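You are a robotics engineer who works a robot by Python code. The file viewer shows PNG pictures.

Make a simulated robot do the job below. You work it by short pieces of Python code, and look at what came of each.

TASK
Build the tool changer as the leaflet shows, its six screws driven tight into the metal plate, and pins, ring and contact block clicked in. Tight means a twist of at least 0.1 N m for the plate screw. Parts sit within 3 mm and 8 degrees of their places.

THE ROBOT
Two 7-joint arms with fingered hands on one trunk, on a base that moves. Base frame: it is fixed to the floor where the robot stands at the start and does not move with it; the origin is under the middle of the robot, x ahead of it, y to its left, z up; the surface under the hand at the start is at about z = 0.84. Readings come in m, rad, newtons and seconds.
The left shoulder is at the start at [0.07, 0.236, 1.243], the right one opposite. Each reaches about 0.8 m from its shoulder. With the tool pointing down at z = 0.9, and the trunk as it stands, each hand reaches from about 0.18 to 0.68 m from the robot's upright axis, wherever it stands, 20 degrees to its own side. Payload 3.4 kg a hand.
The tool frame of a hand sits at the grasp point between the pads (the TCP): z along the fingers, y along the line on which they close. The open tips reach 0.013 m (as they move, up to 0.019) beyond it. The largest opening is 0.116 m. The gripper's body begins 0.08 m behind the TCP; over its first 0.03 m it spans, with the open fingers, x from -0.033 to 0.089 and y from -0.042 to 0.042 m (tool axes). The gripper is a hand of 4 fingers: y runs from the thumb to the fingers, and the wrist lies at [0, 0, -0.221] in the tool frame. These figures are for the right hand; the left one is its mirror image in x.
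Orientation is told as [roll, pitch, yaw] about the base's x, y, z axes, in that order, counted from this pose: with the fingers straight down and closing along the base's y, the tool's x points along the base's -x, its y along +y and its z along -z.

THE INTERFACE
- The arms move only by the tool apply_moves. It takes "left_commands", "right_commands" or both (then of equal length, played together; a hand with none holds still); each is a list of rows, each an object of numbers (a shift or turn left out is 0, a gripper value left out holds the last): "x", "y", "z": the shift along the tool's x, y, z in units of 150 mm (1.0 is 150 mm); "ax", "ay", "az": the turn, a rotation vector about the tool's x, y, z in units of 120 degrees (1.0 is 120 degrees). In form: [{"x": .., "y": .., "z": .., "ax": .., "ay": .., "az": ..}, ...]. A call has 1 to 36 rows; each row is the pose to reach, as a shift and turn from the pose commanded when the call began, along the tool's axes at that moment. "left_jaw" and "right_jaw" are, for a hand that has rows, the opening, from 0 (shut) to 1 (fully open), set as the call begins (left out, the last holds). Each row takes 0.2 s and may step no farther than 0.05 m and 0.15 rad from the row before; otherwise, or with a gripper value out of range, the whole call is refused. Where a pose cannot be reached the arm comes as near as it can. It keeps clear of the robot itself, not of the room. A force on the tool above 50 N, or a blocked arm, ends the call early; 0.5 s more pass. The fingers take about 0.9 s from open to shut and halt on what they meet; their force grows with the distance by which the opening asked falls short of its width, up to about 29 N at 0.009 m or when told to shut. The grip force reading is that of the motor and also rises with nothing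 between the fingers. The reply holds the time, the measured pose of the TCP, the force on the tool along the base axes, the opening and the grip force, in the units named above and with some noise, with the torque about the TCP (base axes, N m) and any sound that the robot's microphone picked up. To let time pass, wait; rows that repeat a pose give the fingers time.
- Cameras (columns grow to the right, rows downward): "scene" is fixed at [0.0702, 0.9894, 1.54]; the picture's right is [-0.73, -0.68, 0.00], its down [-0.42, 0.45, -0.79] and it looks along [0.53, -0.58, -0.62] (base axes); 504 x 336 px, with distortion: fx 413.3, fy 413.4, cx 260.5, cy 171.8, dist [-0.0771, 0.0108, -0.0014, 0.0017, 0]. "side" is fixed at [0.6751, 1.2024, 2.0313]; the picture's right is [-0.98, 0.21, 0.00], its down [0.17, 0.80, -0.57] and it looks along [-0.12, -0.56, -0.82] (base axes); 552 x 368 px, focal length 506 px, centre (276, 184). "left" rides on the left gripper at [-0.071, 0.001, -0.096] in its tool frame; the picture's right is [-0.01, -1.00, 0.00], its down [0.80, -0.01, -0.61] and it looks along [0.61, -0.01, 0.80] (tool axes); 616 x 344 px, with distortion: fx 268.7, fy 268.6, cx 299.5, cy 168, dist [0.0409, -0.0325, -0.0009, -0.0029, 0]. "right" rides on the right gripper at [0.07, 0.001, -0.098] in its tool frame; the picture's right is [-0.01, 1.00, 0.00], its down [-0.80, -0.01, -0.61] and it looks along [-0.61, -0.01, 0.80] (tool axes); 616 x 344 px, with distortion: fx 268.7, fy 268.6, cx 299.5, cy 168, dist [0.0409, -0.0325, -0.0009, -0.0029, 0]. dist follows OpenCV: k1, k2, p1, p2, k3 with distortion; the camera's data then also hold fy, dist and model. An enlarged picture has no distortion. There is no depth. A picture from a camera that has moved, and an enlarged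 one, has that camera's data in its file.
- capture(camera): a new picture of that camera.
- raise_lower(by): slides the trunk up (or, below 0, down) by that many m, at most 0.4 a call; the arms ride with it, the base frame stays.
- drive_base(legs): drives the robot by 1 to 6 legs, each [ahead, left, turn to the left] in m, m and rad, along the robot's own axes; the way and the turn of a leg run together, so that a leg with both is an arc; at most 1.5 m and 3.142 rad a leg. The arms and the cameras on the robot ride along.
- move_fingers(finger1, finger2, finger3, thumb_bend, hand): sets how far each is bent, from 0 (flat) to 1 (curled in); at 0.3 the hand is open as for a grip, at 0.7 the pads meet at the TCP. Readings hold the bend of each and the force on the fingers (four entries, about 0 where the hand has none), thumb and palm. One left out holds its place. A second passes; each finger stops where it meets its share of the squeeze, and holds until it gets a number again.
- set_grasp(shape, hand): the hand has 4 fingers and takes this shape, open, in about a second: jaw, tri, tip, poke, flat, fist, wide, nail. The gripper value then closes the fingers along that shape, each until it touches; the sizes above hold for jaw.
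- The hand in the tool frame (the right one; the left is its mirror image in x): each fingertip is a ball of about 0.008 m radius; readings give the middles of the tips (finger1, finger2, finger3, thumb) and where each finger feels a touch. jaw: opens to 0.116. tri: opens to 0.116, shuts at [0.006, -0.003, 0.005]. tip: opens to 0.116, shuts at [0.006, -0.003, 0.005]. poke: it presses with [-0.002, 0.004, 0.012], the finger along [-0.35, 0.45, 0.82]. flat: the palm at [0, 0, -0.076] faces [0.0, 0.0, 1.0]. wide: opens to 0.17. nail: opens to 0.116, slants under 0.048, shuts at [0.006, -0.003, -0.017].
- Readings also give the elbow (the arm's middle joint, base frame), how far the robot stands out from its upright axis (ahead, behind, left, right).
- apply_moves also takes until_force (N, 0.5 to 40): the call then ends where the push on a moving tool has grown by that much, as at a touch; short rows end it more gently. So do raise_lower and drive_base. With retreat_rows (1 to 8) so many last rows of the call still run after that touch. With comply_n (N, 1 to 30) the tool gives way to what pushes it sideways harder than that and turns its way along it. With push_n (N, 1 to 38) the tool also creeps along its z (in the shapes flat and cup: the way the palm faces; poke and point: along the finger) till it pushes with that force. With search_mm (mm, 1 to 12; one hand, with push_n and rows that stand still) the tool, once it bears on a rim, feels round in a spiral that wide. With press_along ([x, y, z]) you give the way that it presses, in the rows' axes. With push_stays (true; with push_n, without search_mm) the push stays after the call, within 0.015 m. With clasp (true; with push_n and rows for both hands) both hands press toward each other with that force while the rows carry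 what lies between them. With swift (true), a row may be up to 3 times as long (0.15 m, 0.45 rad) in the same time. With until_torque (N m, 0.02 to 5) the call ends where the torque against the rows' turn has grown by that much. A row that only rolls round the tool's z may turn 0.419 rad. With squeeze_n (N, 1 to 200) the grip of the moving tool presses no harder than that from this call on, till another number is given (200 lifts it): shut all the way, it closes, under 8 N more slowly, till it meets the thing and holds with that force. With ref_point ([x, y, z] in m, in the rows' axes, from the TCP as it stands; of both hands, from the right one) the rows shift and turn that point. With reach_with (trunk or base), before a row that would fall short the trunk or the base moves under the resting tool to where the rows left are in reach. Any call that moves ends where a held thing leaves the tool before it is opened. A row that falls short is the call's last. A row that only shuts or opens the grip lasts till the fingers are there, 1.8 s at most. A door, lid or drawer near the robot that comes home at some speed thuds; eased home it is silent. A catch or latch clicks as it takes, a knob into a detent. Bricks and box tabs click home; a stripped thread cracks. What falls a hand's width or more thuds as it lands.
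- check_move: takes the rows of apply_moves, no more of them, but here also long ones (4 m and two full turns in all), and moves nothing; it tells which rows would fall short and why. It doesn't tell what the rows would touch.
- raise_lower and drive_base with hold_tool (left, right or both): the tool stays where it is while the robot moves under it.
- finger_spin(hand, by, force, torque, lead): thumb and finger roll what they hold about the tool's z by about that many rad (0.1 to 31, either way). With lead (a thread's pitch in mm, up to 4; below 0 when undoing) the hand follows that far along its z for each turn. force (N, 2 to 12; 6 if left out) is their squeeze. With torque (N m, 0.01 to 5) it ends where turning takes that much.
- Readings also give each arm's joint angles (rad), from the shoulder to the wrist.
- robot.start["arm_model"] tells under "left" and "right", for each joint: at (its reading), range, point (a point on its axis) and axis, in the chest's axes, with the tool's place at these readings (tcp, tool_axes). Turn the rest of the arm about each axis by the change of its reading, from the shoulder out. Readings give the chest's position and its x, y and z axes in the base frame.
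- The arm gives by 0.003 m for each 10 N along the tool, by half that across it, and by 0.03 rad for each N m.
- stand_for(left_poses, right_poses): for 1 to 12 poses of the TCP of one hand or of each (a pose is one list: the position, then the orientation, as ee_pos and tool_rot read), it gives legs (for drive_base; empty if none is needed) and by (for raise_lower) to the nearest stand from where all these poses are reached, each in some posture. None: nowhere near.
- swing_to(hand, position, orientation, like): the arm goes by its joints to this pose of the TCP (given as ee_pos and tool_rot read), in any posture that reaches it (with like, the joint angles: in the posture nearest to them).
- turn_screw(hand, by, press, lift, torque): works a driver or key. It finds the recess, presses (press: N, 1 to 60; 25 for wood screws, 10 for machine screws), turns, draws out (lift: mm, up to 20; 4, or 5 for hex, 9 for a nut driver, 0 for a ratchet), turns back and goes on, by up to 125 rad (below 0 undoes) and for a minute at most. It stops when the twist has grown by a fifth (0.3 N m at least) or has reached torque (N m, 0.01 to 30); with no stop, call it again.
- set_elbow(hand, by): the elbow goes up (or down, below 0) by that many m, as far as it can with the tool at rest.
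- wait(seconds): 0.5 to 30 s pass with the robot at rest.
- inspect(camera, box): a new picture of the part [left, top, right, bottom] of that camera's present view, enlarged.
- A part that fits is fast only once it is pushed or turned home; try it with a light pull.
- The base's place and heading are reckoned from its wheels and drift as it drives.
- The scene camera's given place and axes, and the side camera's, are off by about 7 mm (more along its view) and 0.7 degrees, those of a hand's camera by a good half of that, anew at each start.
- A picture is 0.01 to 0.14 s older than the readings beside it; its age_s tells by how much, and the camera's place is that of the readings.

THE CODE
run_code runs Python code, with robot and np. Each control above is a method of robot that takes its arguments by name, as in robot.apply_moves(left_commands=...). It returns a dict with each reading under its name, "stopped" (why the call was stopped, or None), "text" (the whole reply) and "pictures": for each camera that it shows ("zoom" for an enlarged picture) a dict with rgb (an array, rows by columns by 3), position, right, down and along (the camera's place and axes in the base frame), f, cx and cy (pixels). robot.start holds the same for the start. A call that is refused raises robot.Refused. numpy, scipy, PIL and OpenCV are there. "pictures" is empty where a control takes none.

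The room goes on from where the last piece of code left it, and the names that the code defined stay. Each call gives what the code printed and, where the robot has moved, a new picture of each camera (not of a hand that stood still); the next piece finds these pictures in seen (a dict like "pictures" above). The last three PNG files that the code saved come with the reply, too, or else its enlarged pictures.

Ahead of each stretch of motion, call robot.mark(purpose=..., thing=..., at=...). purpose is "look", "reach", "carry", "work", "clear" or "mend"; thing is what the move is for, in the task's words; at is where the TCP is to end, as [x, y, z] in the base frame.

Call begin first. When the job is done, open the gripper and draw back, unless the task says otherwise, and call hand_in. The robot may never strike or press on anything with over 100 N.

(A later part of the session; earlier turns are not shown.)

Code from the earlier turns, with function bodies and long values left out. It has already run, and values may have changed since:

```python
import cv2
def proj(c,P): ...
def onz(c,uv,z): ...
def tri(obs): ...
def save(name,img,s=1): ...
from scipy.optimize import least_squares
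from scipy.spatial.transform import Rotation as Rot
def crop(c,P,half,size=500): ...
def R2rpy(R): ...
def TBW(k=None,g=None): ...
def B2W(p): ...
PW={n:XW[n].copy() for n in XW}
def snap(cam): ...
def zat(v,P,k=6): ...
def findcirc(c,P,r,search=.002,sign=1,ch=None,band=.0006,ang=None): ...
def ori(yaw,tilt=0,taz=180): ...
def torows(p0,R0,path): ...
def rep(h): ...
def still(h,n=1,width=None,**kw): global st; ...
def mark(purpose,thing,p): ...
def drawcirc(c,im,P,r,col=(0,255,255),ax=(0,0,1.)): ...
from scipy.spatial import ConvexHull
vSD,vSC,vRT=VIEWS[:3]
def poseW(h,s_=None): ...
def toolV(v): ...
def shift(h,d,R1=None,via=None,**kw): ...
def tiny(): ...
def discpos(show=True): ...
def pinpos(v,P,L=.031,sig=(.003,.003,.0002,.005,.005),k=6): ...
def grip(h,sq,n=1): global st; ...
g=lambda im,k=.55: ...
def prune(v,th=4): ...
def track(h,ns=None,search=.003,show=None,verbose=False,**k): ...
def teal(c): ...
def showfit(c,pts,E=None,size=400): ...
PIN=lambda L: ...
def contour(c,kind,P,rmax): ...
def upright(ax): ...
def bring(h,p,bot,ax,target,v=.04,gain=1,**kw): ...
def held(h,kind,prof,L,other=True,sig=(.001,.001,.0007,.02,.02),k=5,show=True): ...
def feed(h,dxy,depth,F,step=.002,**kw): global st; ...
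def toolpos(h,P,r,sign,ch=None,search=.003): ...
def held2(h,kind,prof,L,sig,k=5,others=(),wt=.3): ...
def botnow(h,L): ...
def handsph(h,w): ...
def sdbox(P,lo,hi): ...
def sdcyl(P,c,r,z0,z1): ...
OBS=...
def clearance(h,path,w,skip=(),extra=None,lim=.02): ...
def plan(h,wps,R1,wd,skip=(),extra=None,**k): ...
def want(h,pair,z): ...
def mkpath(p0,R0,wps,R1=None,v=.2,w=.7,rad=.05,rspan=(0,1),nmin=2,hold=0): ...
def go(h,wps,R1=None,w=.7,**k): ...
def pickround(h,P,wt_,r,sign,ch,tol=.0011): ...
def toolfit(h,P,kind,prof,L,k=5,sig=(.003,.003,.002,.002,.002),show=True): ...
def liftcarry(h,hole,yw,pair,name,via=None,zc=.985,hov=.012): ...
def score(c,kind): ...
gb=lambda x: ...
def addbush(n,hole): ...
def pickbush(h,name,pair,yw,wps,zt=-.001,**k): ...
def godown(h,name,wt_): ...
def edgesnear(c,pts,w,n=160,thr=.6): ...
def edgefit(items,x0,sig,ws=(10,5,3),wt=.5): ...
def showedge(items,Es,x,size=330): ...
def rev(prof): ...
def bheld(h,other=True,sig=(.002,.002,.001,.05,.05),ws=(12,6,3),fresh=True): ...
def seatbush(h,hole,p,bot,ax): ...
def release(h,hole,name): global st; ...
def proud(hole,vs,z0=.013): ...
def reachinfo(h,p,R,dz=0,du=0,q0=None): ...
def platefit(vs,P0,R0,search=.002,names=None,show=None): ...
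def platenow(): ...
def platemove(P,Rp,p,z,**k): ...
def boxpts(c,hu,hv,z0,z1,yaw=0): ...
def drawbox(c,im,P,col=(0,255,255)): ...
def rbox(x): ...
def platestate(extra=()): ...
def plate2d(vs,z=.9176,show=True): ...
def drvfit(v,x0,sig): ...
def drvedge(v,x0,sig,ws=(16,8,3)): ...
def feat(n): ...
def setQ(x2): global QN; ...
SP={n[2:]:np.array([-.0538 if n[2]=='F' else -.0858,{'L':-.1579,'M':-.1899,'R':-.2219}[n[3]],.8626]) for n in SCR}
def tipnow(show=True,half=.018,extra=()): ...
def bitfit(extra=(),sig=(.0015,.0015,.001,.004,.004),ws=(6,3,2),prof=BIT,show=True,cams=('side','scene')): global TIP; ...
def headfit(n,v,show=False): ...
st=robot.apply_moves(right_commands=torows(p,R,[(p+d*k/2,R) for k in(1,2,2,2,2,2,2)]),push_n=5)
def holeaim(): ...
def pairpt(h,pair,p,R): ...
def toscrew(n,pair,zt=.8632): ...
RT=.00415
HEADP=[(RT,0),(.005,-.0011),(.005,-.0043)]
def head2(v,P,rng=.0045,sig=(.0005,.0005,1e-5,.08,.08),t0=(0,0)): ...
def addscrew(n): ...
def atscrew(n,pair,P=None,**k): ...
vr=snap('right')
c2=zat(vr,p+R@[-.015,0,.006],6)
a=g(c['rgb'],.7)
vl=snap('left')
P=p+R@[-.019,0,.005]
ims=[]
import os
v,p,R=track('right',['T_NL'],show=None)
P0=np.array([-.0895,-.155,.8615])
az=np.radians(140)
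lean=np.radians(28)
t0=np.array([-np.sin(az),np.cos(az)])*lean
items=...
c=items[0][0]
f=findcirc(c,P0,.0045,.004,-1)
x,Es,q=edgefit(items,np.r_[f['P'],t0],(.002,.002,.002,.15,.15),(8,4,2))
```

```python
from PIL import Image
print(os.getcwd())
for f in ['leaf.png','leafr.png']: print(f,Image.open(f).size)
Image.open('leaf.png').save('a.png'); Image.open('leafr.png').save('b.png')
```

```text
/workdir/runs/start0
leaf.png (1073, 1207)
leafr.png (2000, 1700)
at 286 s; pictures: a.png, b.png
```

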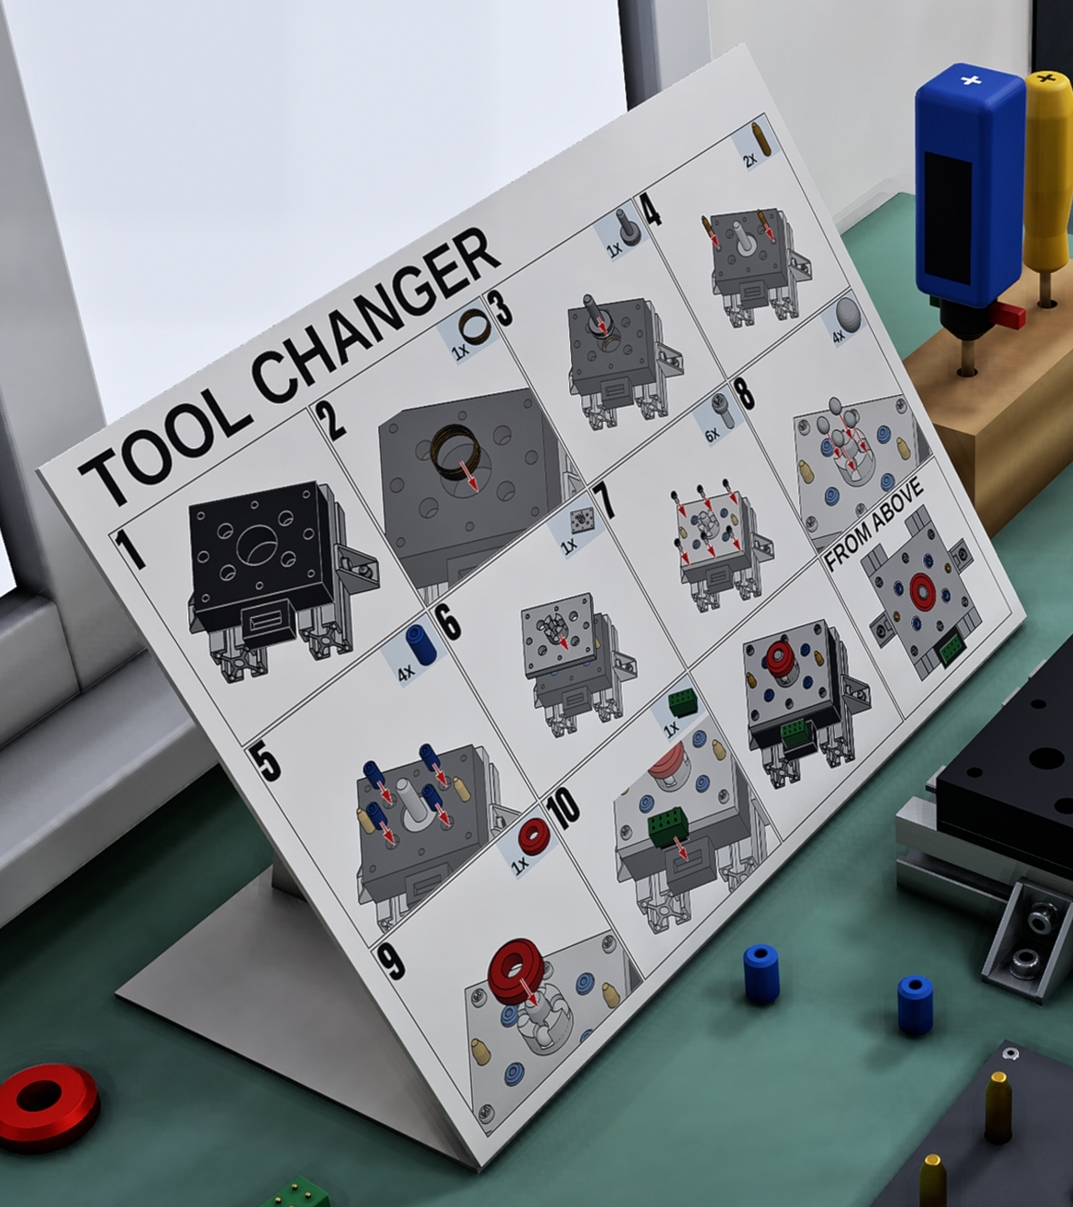

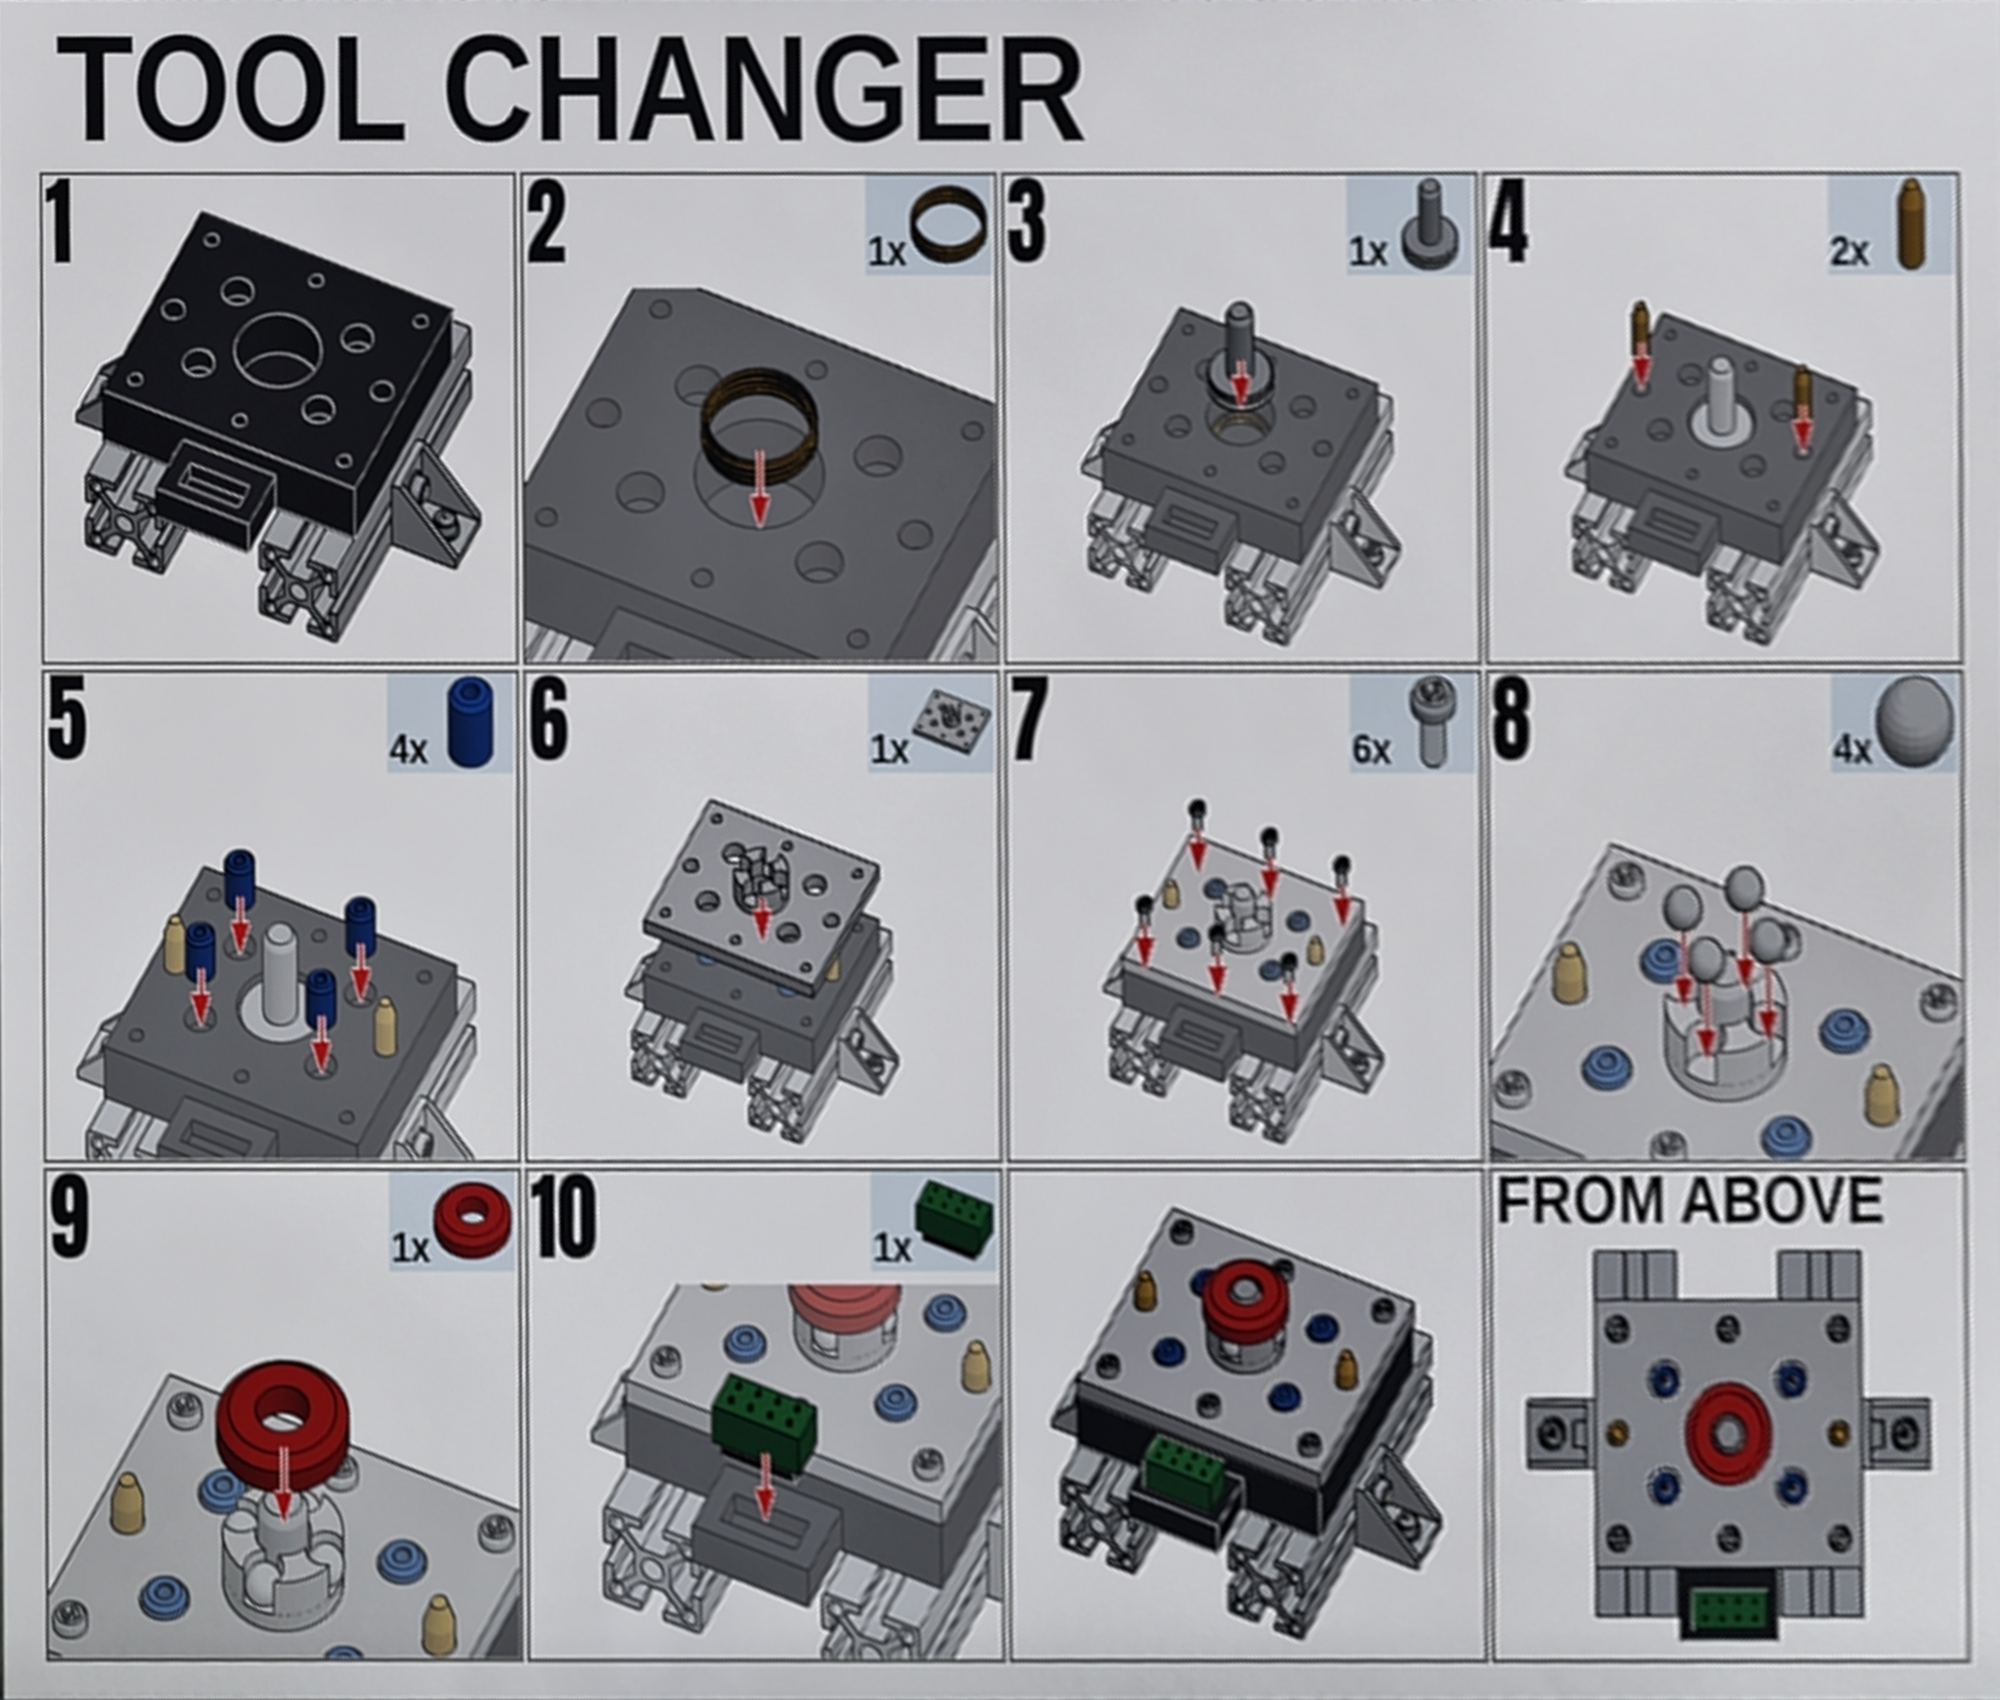

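```python
P0=np.array([-.0895,-.155,.8625]); CS=[crop(zat(u,P0,6),P0,.014,420) for u in (v,vSD,vSC)]
def gridded(c):
    im=g(c['rgb'],.7).copy()
    for k in range(0,420,50): cv2.line(im,(k,0),(k,6),(255,255,0)); cv2.line(im,(0,k),(6,k),(255,255,0))
    drawcirc(c,im,np.r_[SP['NL'][:2],.8532],.0035)
    return im
save('a.png',np.hstack([gridded(c) for c in CS]))
```

```text
at 286 s; pictures: a.png
```

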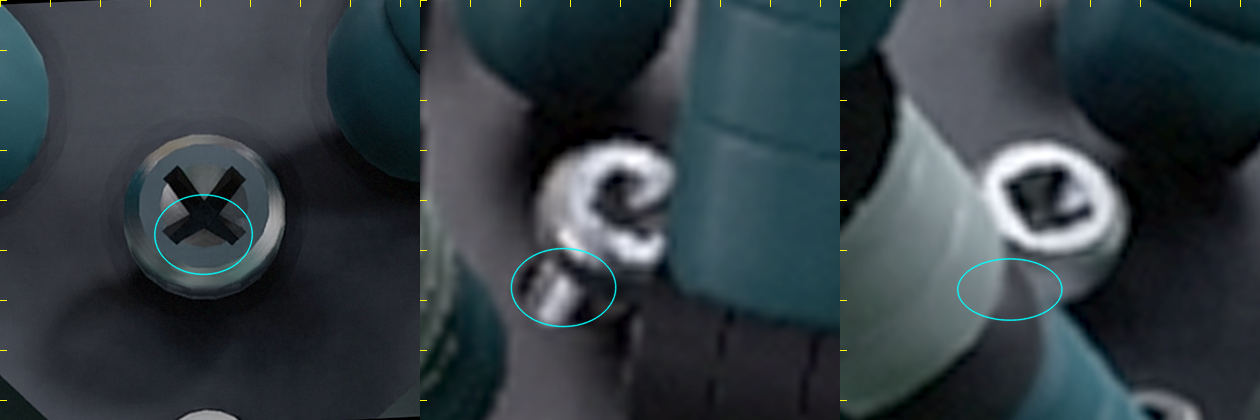

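```python
r=tri([(CS[0],[204,204]),(CS[1],[212,202]),(CS[2],[207,197])]); print(r)
```

```text
(array([-0.0895, -0.1545,  0.8639]), array([0.0001, 0.    , 0.0001]))
at 286 s; pictures: none, as the robot has not moved
```

```python
HT=r[0].copy(); aim=np.array([-.0891,-.1549,.8628]); p,R=toolV(v); d=aim-pairpt('right','far',p,R); print(d)
mark('mend','screw near left',p+d)
shift('right',d,ori(-40),v=.03,nmin=3,hold=1)
def look_pair(pair,P,ns=('T_NL',),k=5):
    v,p,R=track('right',list(ns),show=None); pp=pairpt('right',pair,p,R); c=zat(v,pp,k); a=g(c['rgb'],.7)
    cv2.drawMarker(a,tuple(np.round(proj(c,pp)).astype(int).tolist()),(255,0,255),cv2.MARKER_CROSS,15,1)
    cv2.drawMarker(a,tuple(np.round(proj(c,P)).astype(int).tolist()),(0,255,0),cv2.MARKER_TILTED_CROSS,11,1)
    print('  aim-pair tool',np.round(R.T@(P-pp)*1000,1)); save('a.png',a); return v,p,R
v,p,R=look_pair('far',aim)
```

```text
[-0.0081  0.0075 -0.0007]
right t 287.8 W [-106.7 -138.7  866.8] rpy [  0.01   0.03 -39.58] F [ 0.8 -0.7  4.5] T [-0.09 -0.02  0.03] w 0.0204 ff [0.1, 0.0, 3.9, 0.1, 0.1, 0.0] stop None
   tips [[18.9, 18.1, 4.3], [-19.1, 18.4, 3.5], [-19.0, -17.0, 4.0], [19.3, -17.3, 5.7]] q [0.471, 0.922, -1.471, 1.929, 0.614, -1.126, 0.311] elbow [-0.22 -0.38  1.24] chest z 1.4065
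   > right_touch: [-, -, [-0.0187, -0.018, 0.0136], -]
   > right joints allow a turn about the tool's z of: [3.84, -3.84]
   > stops so far: 1, the hardest at 62 N
  seen right 1 [-106.12 -139.02  867.2 ] [  0.01   0.02 -39.58] d [ 0.6 -0.1  0.4 -0.  -0.1  0. ]
  aim-pair tool [-4.  -1.   0.1]
at 288 s; pictures: scene, right, side, a.png
```

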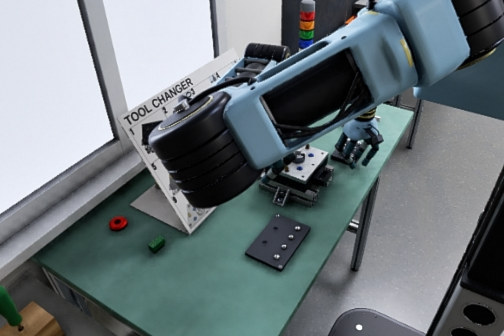

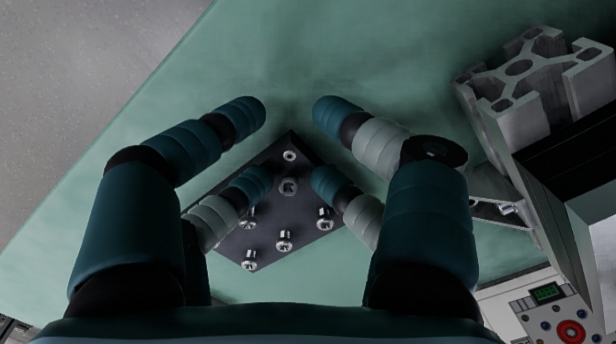

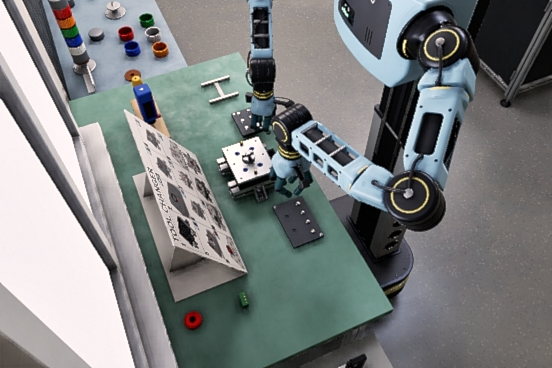

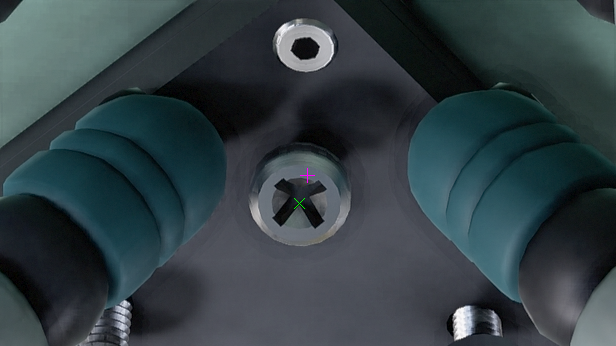

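```python
import re,json
def cmdpose(h,n=8):
    """commanded TCP in W, read from check_move's fingertip list"""
    _,R=poseW(h); Rb=TBW()[0]@R; tips=np.array(st[h+'_fingertips']); acc=[]; rs=np.random.RandomState(0)
    for k in range(n):
        d=rs.uniform(-.001,.001,3); t=robot.check_move(**{h+'_commands':[dict(x=d[0]/.15,y=d[1]/.15,z=d[2]/.15)]})['text']
        T=np.array(json.loads(re.search(r'base frame\): (\[\[.*\]\])',t).group(1))); acc.append(T-Rb@d)
    T=np.mean(acc,0); TW=np.array([B2W(x) for x in T]); return TW.mean(0)-R@tips.mean(0),TW
pc,TW=cmdpose('right'); print(np.round(pc*1000,1),np.round(poseW('right')[0]*1000,1)); print(np.round(TW*1000,1))
print([np.round(poseW('right')[0]*1000,1).tolist() for _ in range(4)])
```

```text
[-105.8 -139.6  866. ] [-106.7 -138.8  866.8]
[[-108.7 -113.3  861.1]
 [ -79.5 -137.6  862.2]
 [-101.9 -164.8  862.2]
 [-131.9 -141.1  861.1]]
[[-106.7, -138.8, 866.8], [-106.7, -138.8, 866.8], [-106.7, -138.8, 866.8], [-106.7, -138.8, 866.8]]
at 288 s; pictures: scene, side
```

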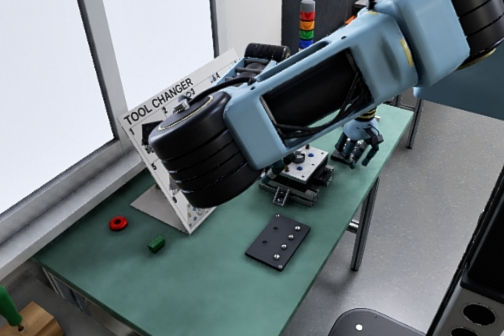

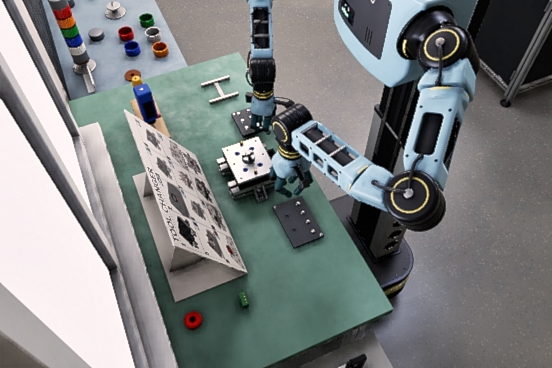

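```python
d=aim-pairpt('right','far',p,R); d[2]=.0012; print(d)
mark('mend','screw near left',p+d)
shift('right',d,None,v=.02,nmin=3,hold=1)
v,p,R=look_pair('far',aim); print(np.round(cmdpose('right')[0]*1000,1))
```

```text
[ 0.0025 -0.0033  0.0012]
right t 288.9 W [-103.8 -141.9  868.1] rpy [  0.07   0.04 -39.52] F [-0.4  0.8  3.3] T [-0.1   0.01 -0.01] w 0.0202 ff [0.0, 0.0, 3.5, 0.0, 0.0, 0.1] stop None
   tips [[18.9, 18.1, 4.3], [-19.1, 18.4, 3.5], [-20.1, -18.2, 5.4], [19.3, -17.3, 5.7]] q [0.476, 0.927, -1.468, 1.927, 0.625, -1.122, 0.3] elbow [-0.22 -0.38  1.24] chest z 1.4075
   > right_touch: [-, -, [-0.0189, -0.0201, 0.0142], -]
   > right joints allow a turn about the tool's z of: [3.84, -3.84]
   > stops so far: 1, the hardest at 62 N
  seen right 1 [-104.   -141.3   867.76] [  0.07   0.05 -39.52] d [-0.3  0.5 -0.3  0.1  0.1  0. ]
  aim-pair tool [-0.9 -0.6  0.6]
[-103.5 -142.7  867.4]
at 289 s; pictures: scene, side, a.png
```

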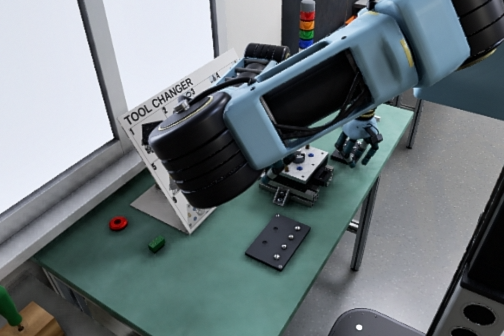

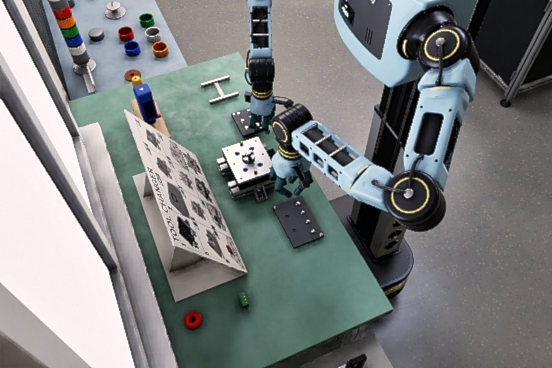

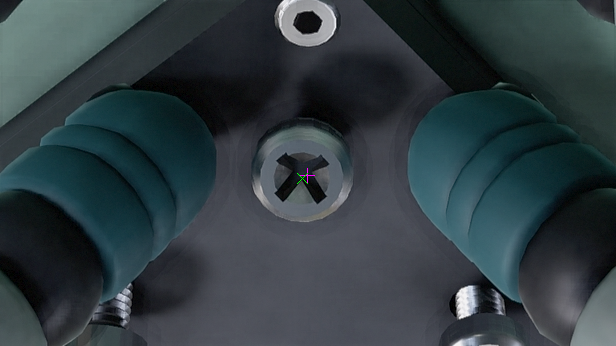

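```python
grip('right',3)
v,p,R=look_pair('far',aim)
```

```text
right t 290.3 W [-103.1 -140.9  867.2] rpy [  0.07   0.12 -39.59] F [-0.4 -1.3  4.5] T [-0.07 -0.07 -0.03] w 0.0026 ff [0.1, 3.1, 6.5, 0.0, 0.0, 0.0] stop None
   tips [[19.2, 6.7, 3.9], [-18.9, 11.2, 3.5], [-19.1, -11.6, 5.4], [18.7, -5.5, 4.1]] q [0.476, 0.929, -1.468, 1.925, 0.627, -1.121, 0.298] elbow [-0.23 -0.38  1.24] chest z 1.4065
   > left_mean force: [0.15, 0.18, 0.06]
   > right_mean force: [-0.33, -0.22, 3.78]
   > right_touch: [-, [-0.0191, 0.0064, 0.006], [-0.018, -0.0106, 0.0092], -]
   > right joints allow a turn about the tool's z of: [3.84, -3.84]
   > stops so far: 1, the hardest at 62 N
  seen right 1 [-103.63 -142.61  867.4 ] [  0.07   0.12 -39.59] d [-0.2 -1.8  0.2 -0.1  0.  -0. ]
  aim-pair tool [0.2 0.2 0.3]
at 290 s; pictures: scene, right, side, a.png
```

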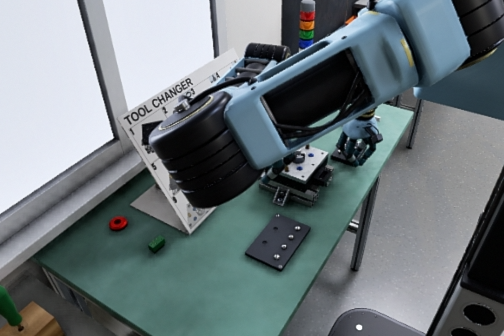

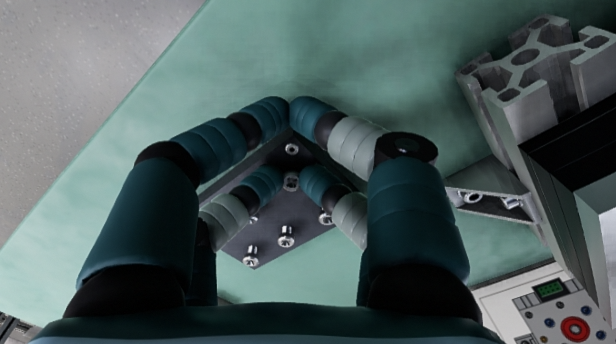

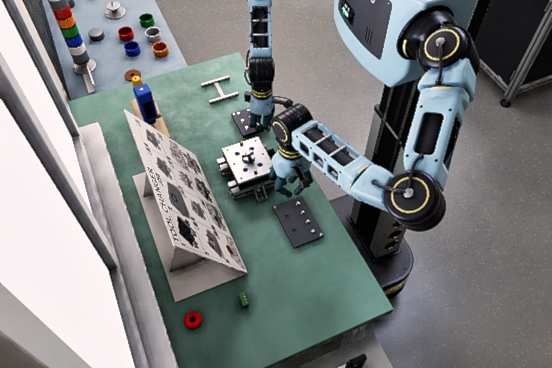

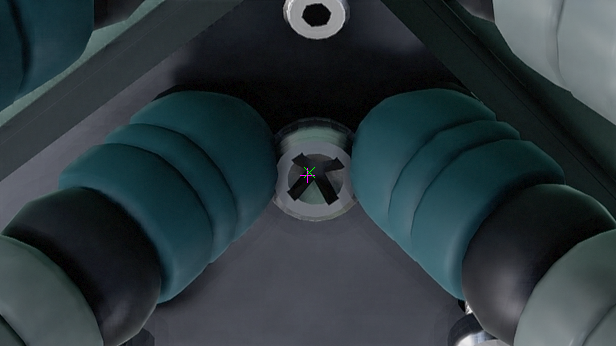

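```python
mark('carry','screw near left',p+[0,0,.02])
shift('right',[.001,-.001,.02],None,v=.03,nmin=4)
v,p,R=look_pair('far',aim)
P=pairpt('right','far',p,R); vl=snap('left'); ims=[]
for u in (vl,vSD,vSC):
    c=zat(u,P,6)
    if c is not None: ims.append(g(crop(c,P-[0,0,.006],.025,400)['rgb'],.7))
save('b.png',np.hstack(ims))
```

```text
right t 291.9 W [-101.8 -142.1  887. ] rpy [  0.14   0.22 -39.59] F [-0.3 -1.  -0.2] T [ 0.01 -0.02  0.02] w 0.0003 ff [0.1, 3.3, 3.4, 0.0, 0.0, 0.0] stop None
   tips [[18.8, 7.3, 5.1], [-19.0, 12.5, 5.0], [-19.2, -11.3, 4.3], [18.7, -5.5, 4.1]] q [0.49, 0.967, -1.45, 2.0, 0.649, -1.162, 0.304] elbow [-0.22 -0.38  1.25] chest z 1.4065
   > right_touch: [-, [-0.0192, 0.0063, 0.0053], [-0.0189, -0.0049, 0.0048], -]
   > right joints allow a turn about the tool's z of: [3.84, -3.84]
   > stops so far: 1, the hardest at 62 N
  seen right 0 [-101.82 -142.14  886.99] [  0.14   0.22 -39.59] d [0. 0. 0. 0. 0. 0.]
  aim-pair tool [ 1.2 -1.4 19.8]
at 292 s; pictures: scene, right, side, a.png, b.png
```

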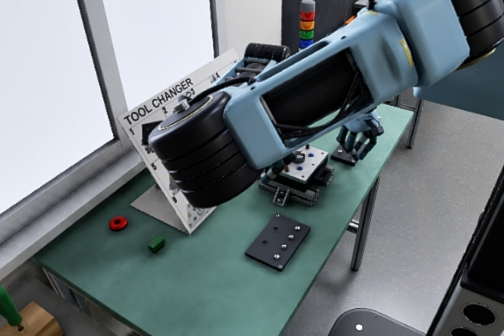

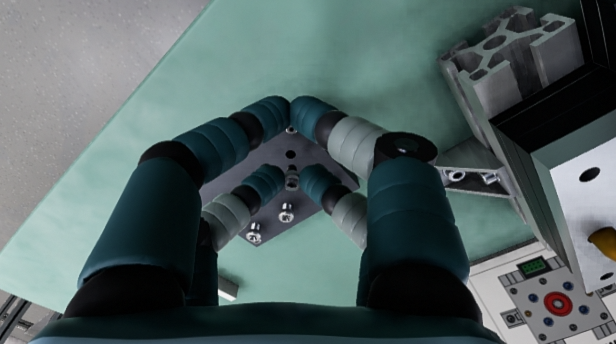

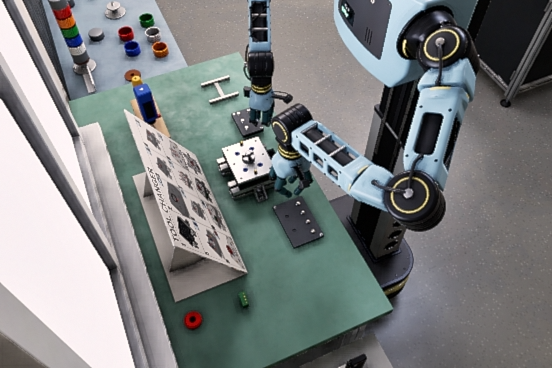

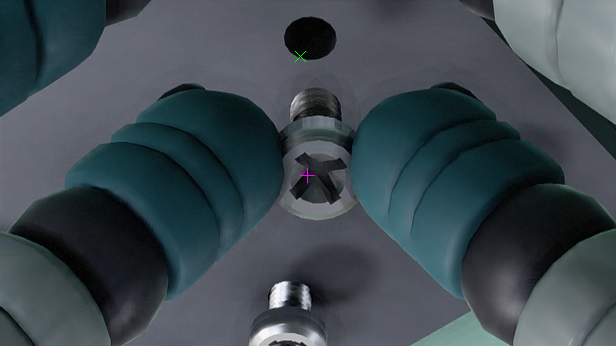

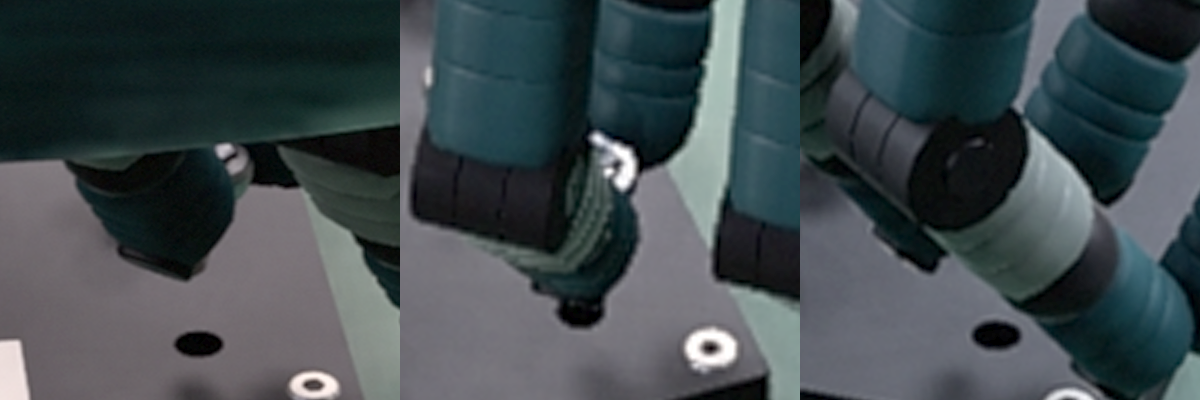

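```python
P=pairpt('right','far',p,R); c=zat(v,P-[0,0,.004],6); im=g(c['rgb'],.6)
save('a.png',cv2.resize(im[40:300,190:430],None,fx=3,fy=3,interpolation=cv2.INTER_CUBIC))
ims=[]
for u in (vl,vSD,vSC):
    cc=zat(u,P,6); ims.append(g(crop(cc,P-[0,0,.008],.014,400)['rgb'],.55))
save('b.png',np.hstack(ims))
print(c['f'],np.linalg.norm(c['position']-P),proj(c,P))
```

```text
1604.3 0.1397178678391512 [304.4437 201.6912]
at 292 s; pictures: a.png, b.png
```

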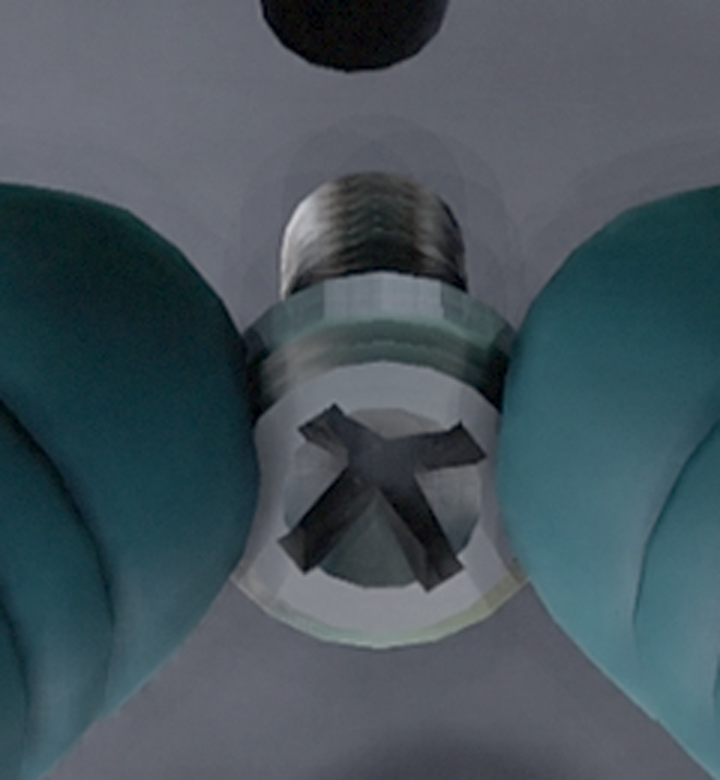

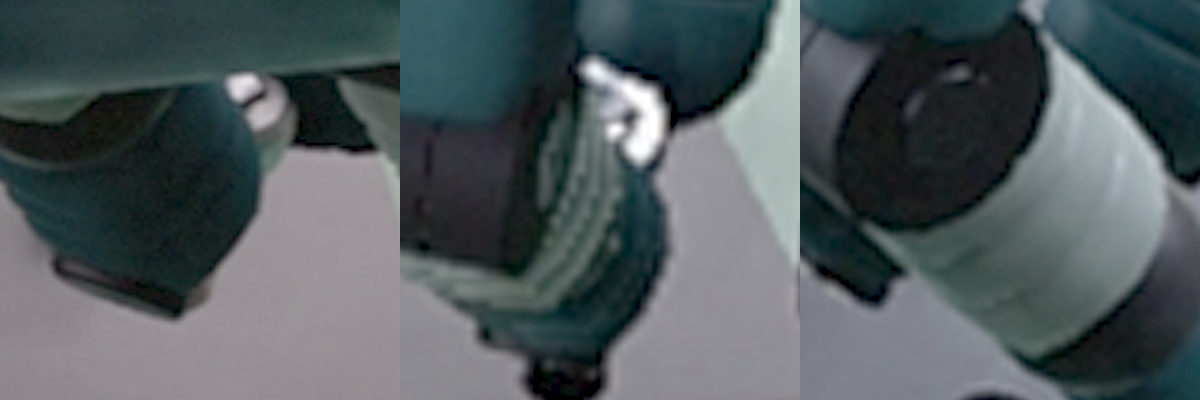

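```python
LS=.0205; RT=.0043
HEADP=[(RT,0),(.005,-.0012),(.005,-.0046)]; SHK=[(.003,-.0046),(.003,-LS+.0007),(.0024,-LS)]
def hullpts(c,pts):
    q=proj(c,pts); return q[ConvexHull(q).vertices]
def drawscrew(c,im,x):
    for pr in([(RT,0)],HEADP,SHK): cv2.polylines(im,[np.round(hullpts(c,rev(pr)(x))*16).astype(np.int32)],True,(0,255,255),1,cv2.LINE_AA,4)
def axof(x): return Rot.from_rotvec([x[3],x[4],0]).as_matrix()[:,2]
def heldfit(c,p,R,pair,uvtop,uvtip,depth=.0015):
    T=np.array(st['right_fingertips']); pin=p+R@(T[[1,2]] if pair=='far' else T[[0,3]]).mean(0)
    def res(x):
        a=axof(x); return np.r_[proj(c,x[:3])-uvtop,proj(c,x[:3]-a*LS)-uvtip,(x[:3]-a*depth-pin)/.0006]
    x=least_squares(res,np.r_[pin,0,0],x_scale=[.001]*3+[.05]*2).x; return x
x=heldfit(c,p,R,'far',[317.3,206],[314.7,120]); a=axof(x)
print('top',np.round(R.T@(x[:3]-p)*1000,1),'tip',np.round(R.T@(x[:3]-a*LS-p)*1000,1),'lean',np.degrees(np.arccos(a[2])))
im=g(c['rgb'],.6); drawscrew(c,im,x); ims=[cv2.resize(im[40:300,190:430],(369,400))]
for u in (vl,vSD):
    cc=crop(zat(u,P,6),P-[0,0,.008],.014,400); im=g(cc['rgb'],.55); drawscrew(cc,im,x); ims.append(im)
save('a.png',np.hstack(ims))
HS=dict(top=R.T@(x[:3]-p),ax=R.T@a)
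```

```text
top [-18.7   0.8   3.2] tip [-24.4  -0.1  22.9] lean 15.964635648554497
at 292 s; pictures: a.png
```

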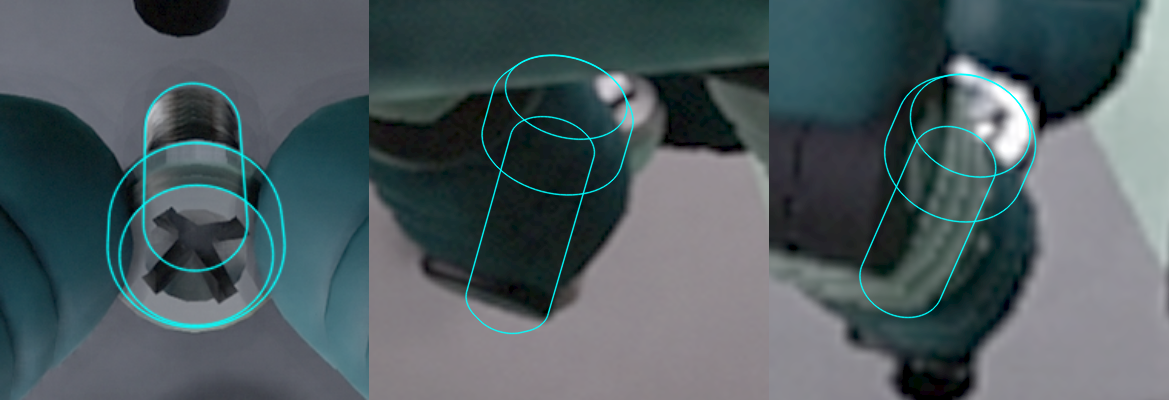

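```python
OBS.pop('sNL',None)
OBS['plate']=lambda P:sdbox(P,[-.055,-.065,.907],[.055,.065,.9176])
HOLE={n:PW['Q_s'+n+'0'].copy() for n in SP}
def tipW(p,R): return p+R@(HS['top']-HS['ax']*LS)
def screwX(): return np.array([np.r_[HS['top']-HS['ax']*t,.003] for t in(.008,.013,.0175)])
R1=upright(R@HS['ax'])@R; tg=HOLE['NL']+[0,0,.005]-R1@(HS['top']-HS['ax']*LS); print(tg,np.degrees(R2rpy(R1)))
p,_=poseW('right'); wps=[[p[0]+.005,p[1]+.02,.975],[tg[0]-.008,tg[1]-.012,.975],tg]
plan('right',wps,R1,.008,extra=screwX(),rad=.035,rspan=(.05,.8))
```

```text
[-0.0561  0.0646  0.9513] [  2.403   16.028  -39.2648]
  clearance {'fixture': (5.0, 1.0, 19), 'stray': (10.9, 0.0, 19), 'plate': (5.0, 1.0, 19)}
   10 rows every row is in reach
at 292 s; pictures: scene, side
```

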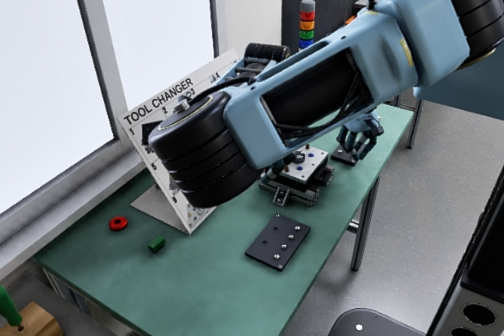

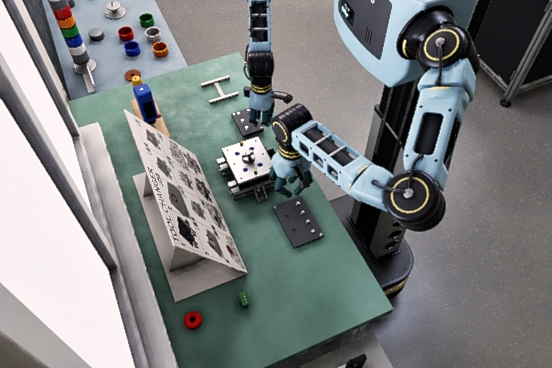

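```python
def cmdRT(h):
    """commanded TCP pose in W, from check_move's fingertip lists (nothing moves)"""
    rs=np.random.RandomState(1); D=np.vstack([rs.uniform(-.03,.03,(24,3))]); D[:,2]=-abs(D[:,2]); Y=[];X=[]; tips=np.array(st[h+'_fingertips']).mean(0)
    for d in D:
        t=robot.check_move(**{h+'_commands':[dict(x=d[0]/.15,y=d[1]/.15,z=d[2]/.15)]})['text']; m=re.search(r'base frame\): (\[\[.*\]\])',t)
        if m and t.startswith('every'): Y.append(np.mean([B2W(x) for x in json.loads(m.group(1))],0)); X.append(d+tips)
    X=np.array(X);Y=np.array(Y); R=Rot.align_vectors(Y-Y.mean(0),X-X.mean(0))[0].as_matrix(); return Y.mean(0)-R@X.mean(0),R
def goc(h,wps,R1=None,width=None,v=.2,w=.7,rad=.05,rspan=(0,1),nmin=2,hold=0,**kw):
    """like go, counted from the commanded pose"""
    global st
    p0,R0=cmdRT(h); path=mkpath(p0,R0,wps,R1,v,w,rad,rspan,nmin,hold); a={h+'_commands':torows(p0,R0,path)}
    if width is not None: a[h+'_jaw']=float(np.clip(width/.116,0,1))
    st=robot.apply_moves(**a,**kw); rep(h); print('   aim',np.round(np.array(wps[-1])*1000,1))
pc,Rc=cmdRT('right'); print(np.round(pc*1000,1),np.round(np.degrees(R2rpy(Rc)),2))
mark('carry','screw near left',tg)
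goc('right',wps,R1,rad=.035,rspan=(.05,.8),v=.15)
def look_hole(n,ns=None):
    v,p,R=track('right',[k for k in QN if k!='Q_s'+n+'0'] if ns is None else ns,show=None); t=tipW(p,R); a=R@HS['ax']; x=np.r_[p+R@HS['top'],-a[1],a[0]]
    ims=[]; CS=[]
    for u in (v,track('left',QN,show=None)[0],vSD,vSC):
        c=zat(u,t,6)
        if c is None: continue
        c=crop(c,t+[0,0,.005],.016,400); im=g(c['rgb'],.7); drawscrew(c,im,x); drawcirc(c,im,HOLE[n],.0033); ims.append(im); CS.append(c)
    save('a.png',np.hstack(ims)); print('  tip-hole',np.round((t-HOLE[n])*1000,1),'lean',np.round(np.degrees(a[:2]),1)); return v,p,R,CS
v,p,R,CS=look_hole('NL')
```

```text
[-102.6 -143.7  887.3] [ -0.19  -0.23 -39.76]
right t 295.4 W [-56.6  65.8 952.9] rpy [  2.65  16.25 -39.19] F [0.7 0.1 1.2] T [ 0.04  0.   -0.02] w 0.0003 ff [0.1, 3.2, 3.3, 0.0, 0.1, 0.1] stop None
   tips [[18.8, 7.3, 5.1], [-19.0, 12.5, 5.0], [-19.2, -11.3, 4.3], [18.7, -5.5, 4.1]] q [0.677, 0.403, -1.351, 1.709, 1.0, -1.374, 0.311] elbow [-0.14 -0.26  1.2 ] chest z 1.4073
   > right_touch: [-, [-0.0191, 0.0056, 0.0054], [-0.0199, -0.005, 0.0045], -]
   > right joints allow a turn about the tool's z of: [3.316, -3.491]
   > stops so far: 1, the hardest at 62 N
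   aim [-56.1  64.6 951.3]
Traceback (most recent call last):
  File "code159", line 19, in look_hole
    v,p,R=track('right',[k for k in QN if k!='Q_s'+n+'0'] if ns is None else ns,show=None); t=tipW(p,R); a=R@HS['ax']; x=np.r_[p+R@HS['top'],-a[1],a[0]]
          ~~~~~^^^^^^^^^^^^^^^^^^^^^^^^^^^^^^^^^^^^^^^^^^^^^^^^^^^^^^^^^^^^^^^^^^^^^^^^^^^
  File "code45", line 15, in track
    solve(verbose)
    ~~~~~^^^^^^^^^
  File "code21", line 46, in solve
    m_=len(res(x0)); Sp=sparse.lil_matrix((m_,len(x0)),dtype=int); i=0; ni={n:j for j,n in enumerate(nm)}; hi={v['id']:j for j,v in enumerate(hv)}
           ~~~^^^^
  File "code21", line 40, in res
    for h in g['he']: r.append(g['he'][h]/HS); r.append(tipres(h,g['he'][h])/TIPSIG)
                               ~~~~~~~~~~^~~
TypeError: unsupported operand type(s) for /: 'float' and 'dict'
at 295 s; pictures: scene, right, side, 2383_zoom.png, 2384_zoom.png, 2385_zoom.png
```

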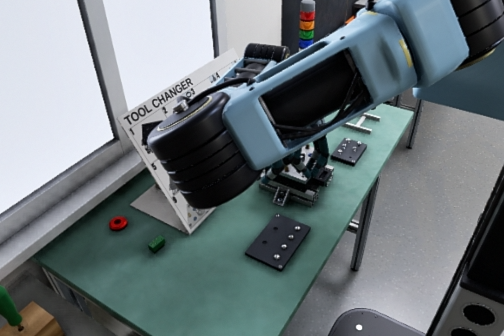

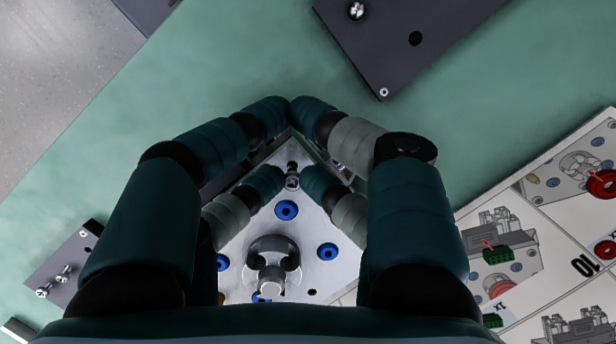

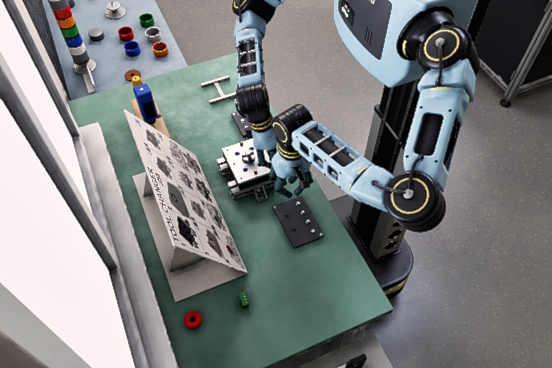

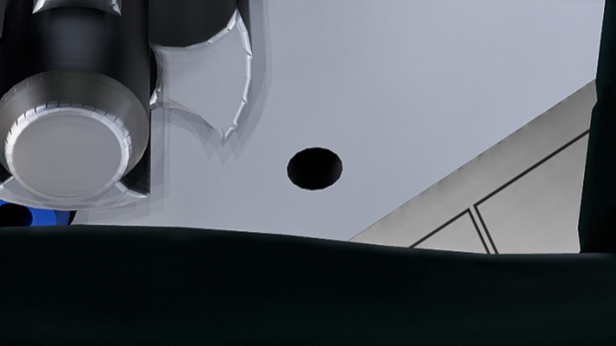

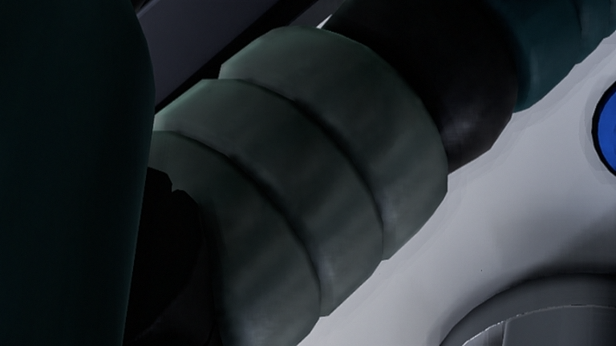

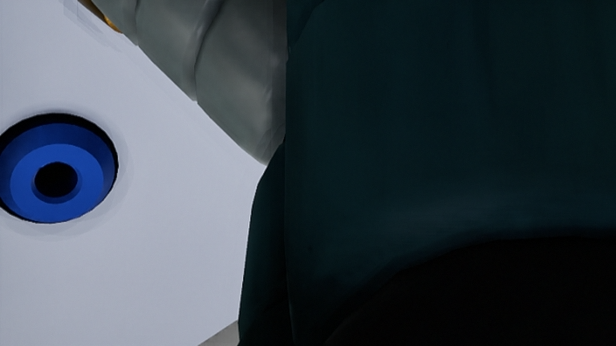

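```python
import linecache
src=''.join(linecache.getlines('code21')); print([l for l in src.split('\n') if 'HS' in l])
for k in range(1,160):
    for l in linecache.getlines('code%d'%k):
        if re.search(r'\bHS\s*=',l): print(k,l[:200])
```

```text
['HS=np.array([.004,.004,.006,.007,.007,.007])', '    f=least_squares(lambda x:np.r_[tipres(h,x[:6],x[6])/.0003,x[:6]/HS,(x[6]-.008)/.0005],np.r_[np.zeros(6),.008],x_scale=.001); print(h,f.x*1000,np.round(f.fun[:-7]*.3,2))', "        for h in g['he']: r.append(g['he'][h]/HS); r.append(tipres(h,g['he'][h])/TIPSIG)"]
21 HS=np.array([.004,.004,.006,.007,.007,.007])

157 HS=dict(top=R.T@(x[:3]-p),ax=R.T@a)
at 295 s; pictures: none, as the robot has not moved
```

```python
HSC=HS; HS=np.array([.004,.004,.006,.007,.007,.007])
def tipW(p,R): return p+R@(HSC['top']-HSC['ax']*LS)
def screwX(): return np.array([np.r_[HSC['top']-HSC['ax']*t,.003] for t in(.008,.013,.0175)])
def look_hole(n,ns=None):
    v,p,R=track('right',QN if ns is None else ns,show=None); t=tipW(p,R); a=R@HSC['ax']; x=np.r_[p+R@HSC['top'],-a[1],a[0]]
    ims=[]; CS=[]
    for u in (v,track('left',QN,show=None)[0],vSD,vSC):
        c=zat(u,t,6)
        if c is None: continue
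        c=crop(c,t+[0,0,.005],.016,400); im=g(c['rgb'],.7); drawscrew(c,im,x); drawcirc(c,im,HOLE[n],.0033); ims.append(np.vstack([g(c['rgb'],.7),im])); CS.append(c)
    save('a.png',np.hstack(ims)); print('  tip-hole',np.round((t-HOLE[n])*1000,1),'lean',np.round(np.degrees(a[:2]),1)); return v,p,R,CS
v,p,R,CS=look_hole('NL')
```

```text
seen right 2 [-57.08  65.04 953.09] [  2.64  16.23 -39.18] d [-0.2 -0.8  0.2 -0.3 -0.2  0.1]
  seen left 2 [ -31.5   203.62 1032.38] [-0.13 -0.31 85.44] d [ 1.   0.5 -0.4  0.9 -0.7  1. ]
  tip-hole [-1.   0.6  6.8] lean [ 0.  -0.3]
at 295 s; pictures: a.png
```

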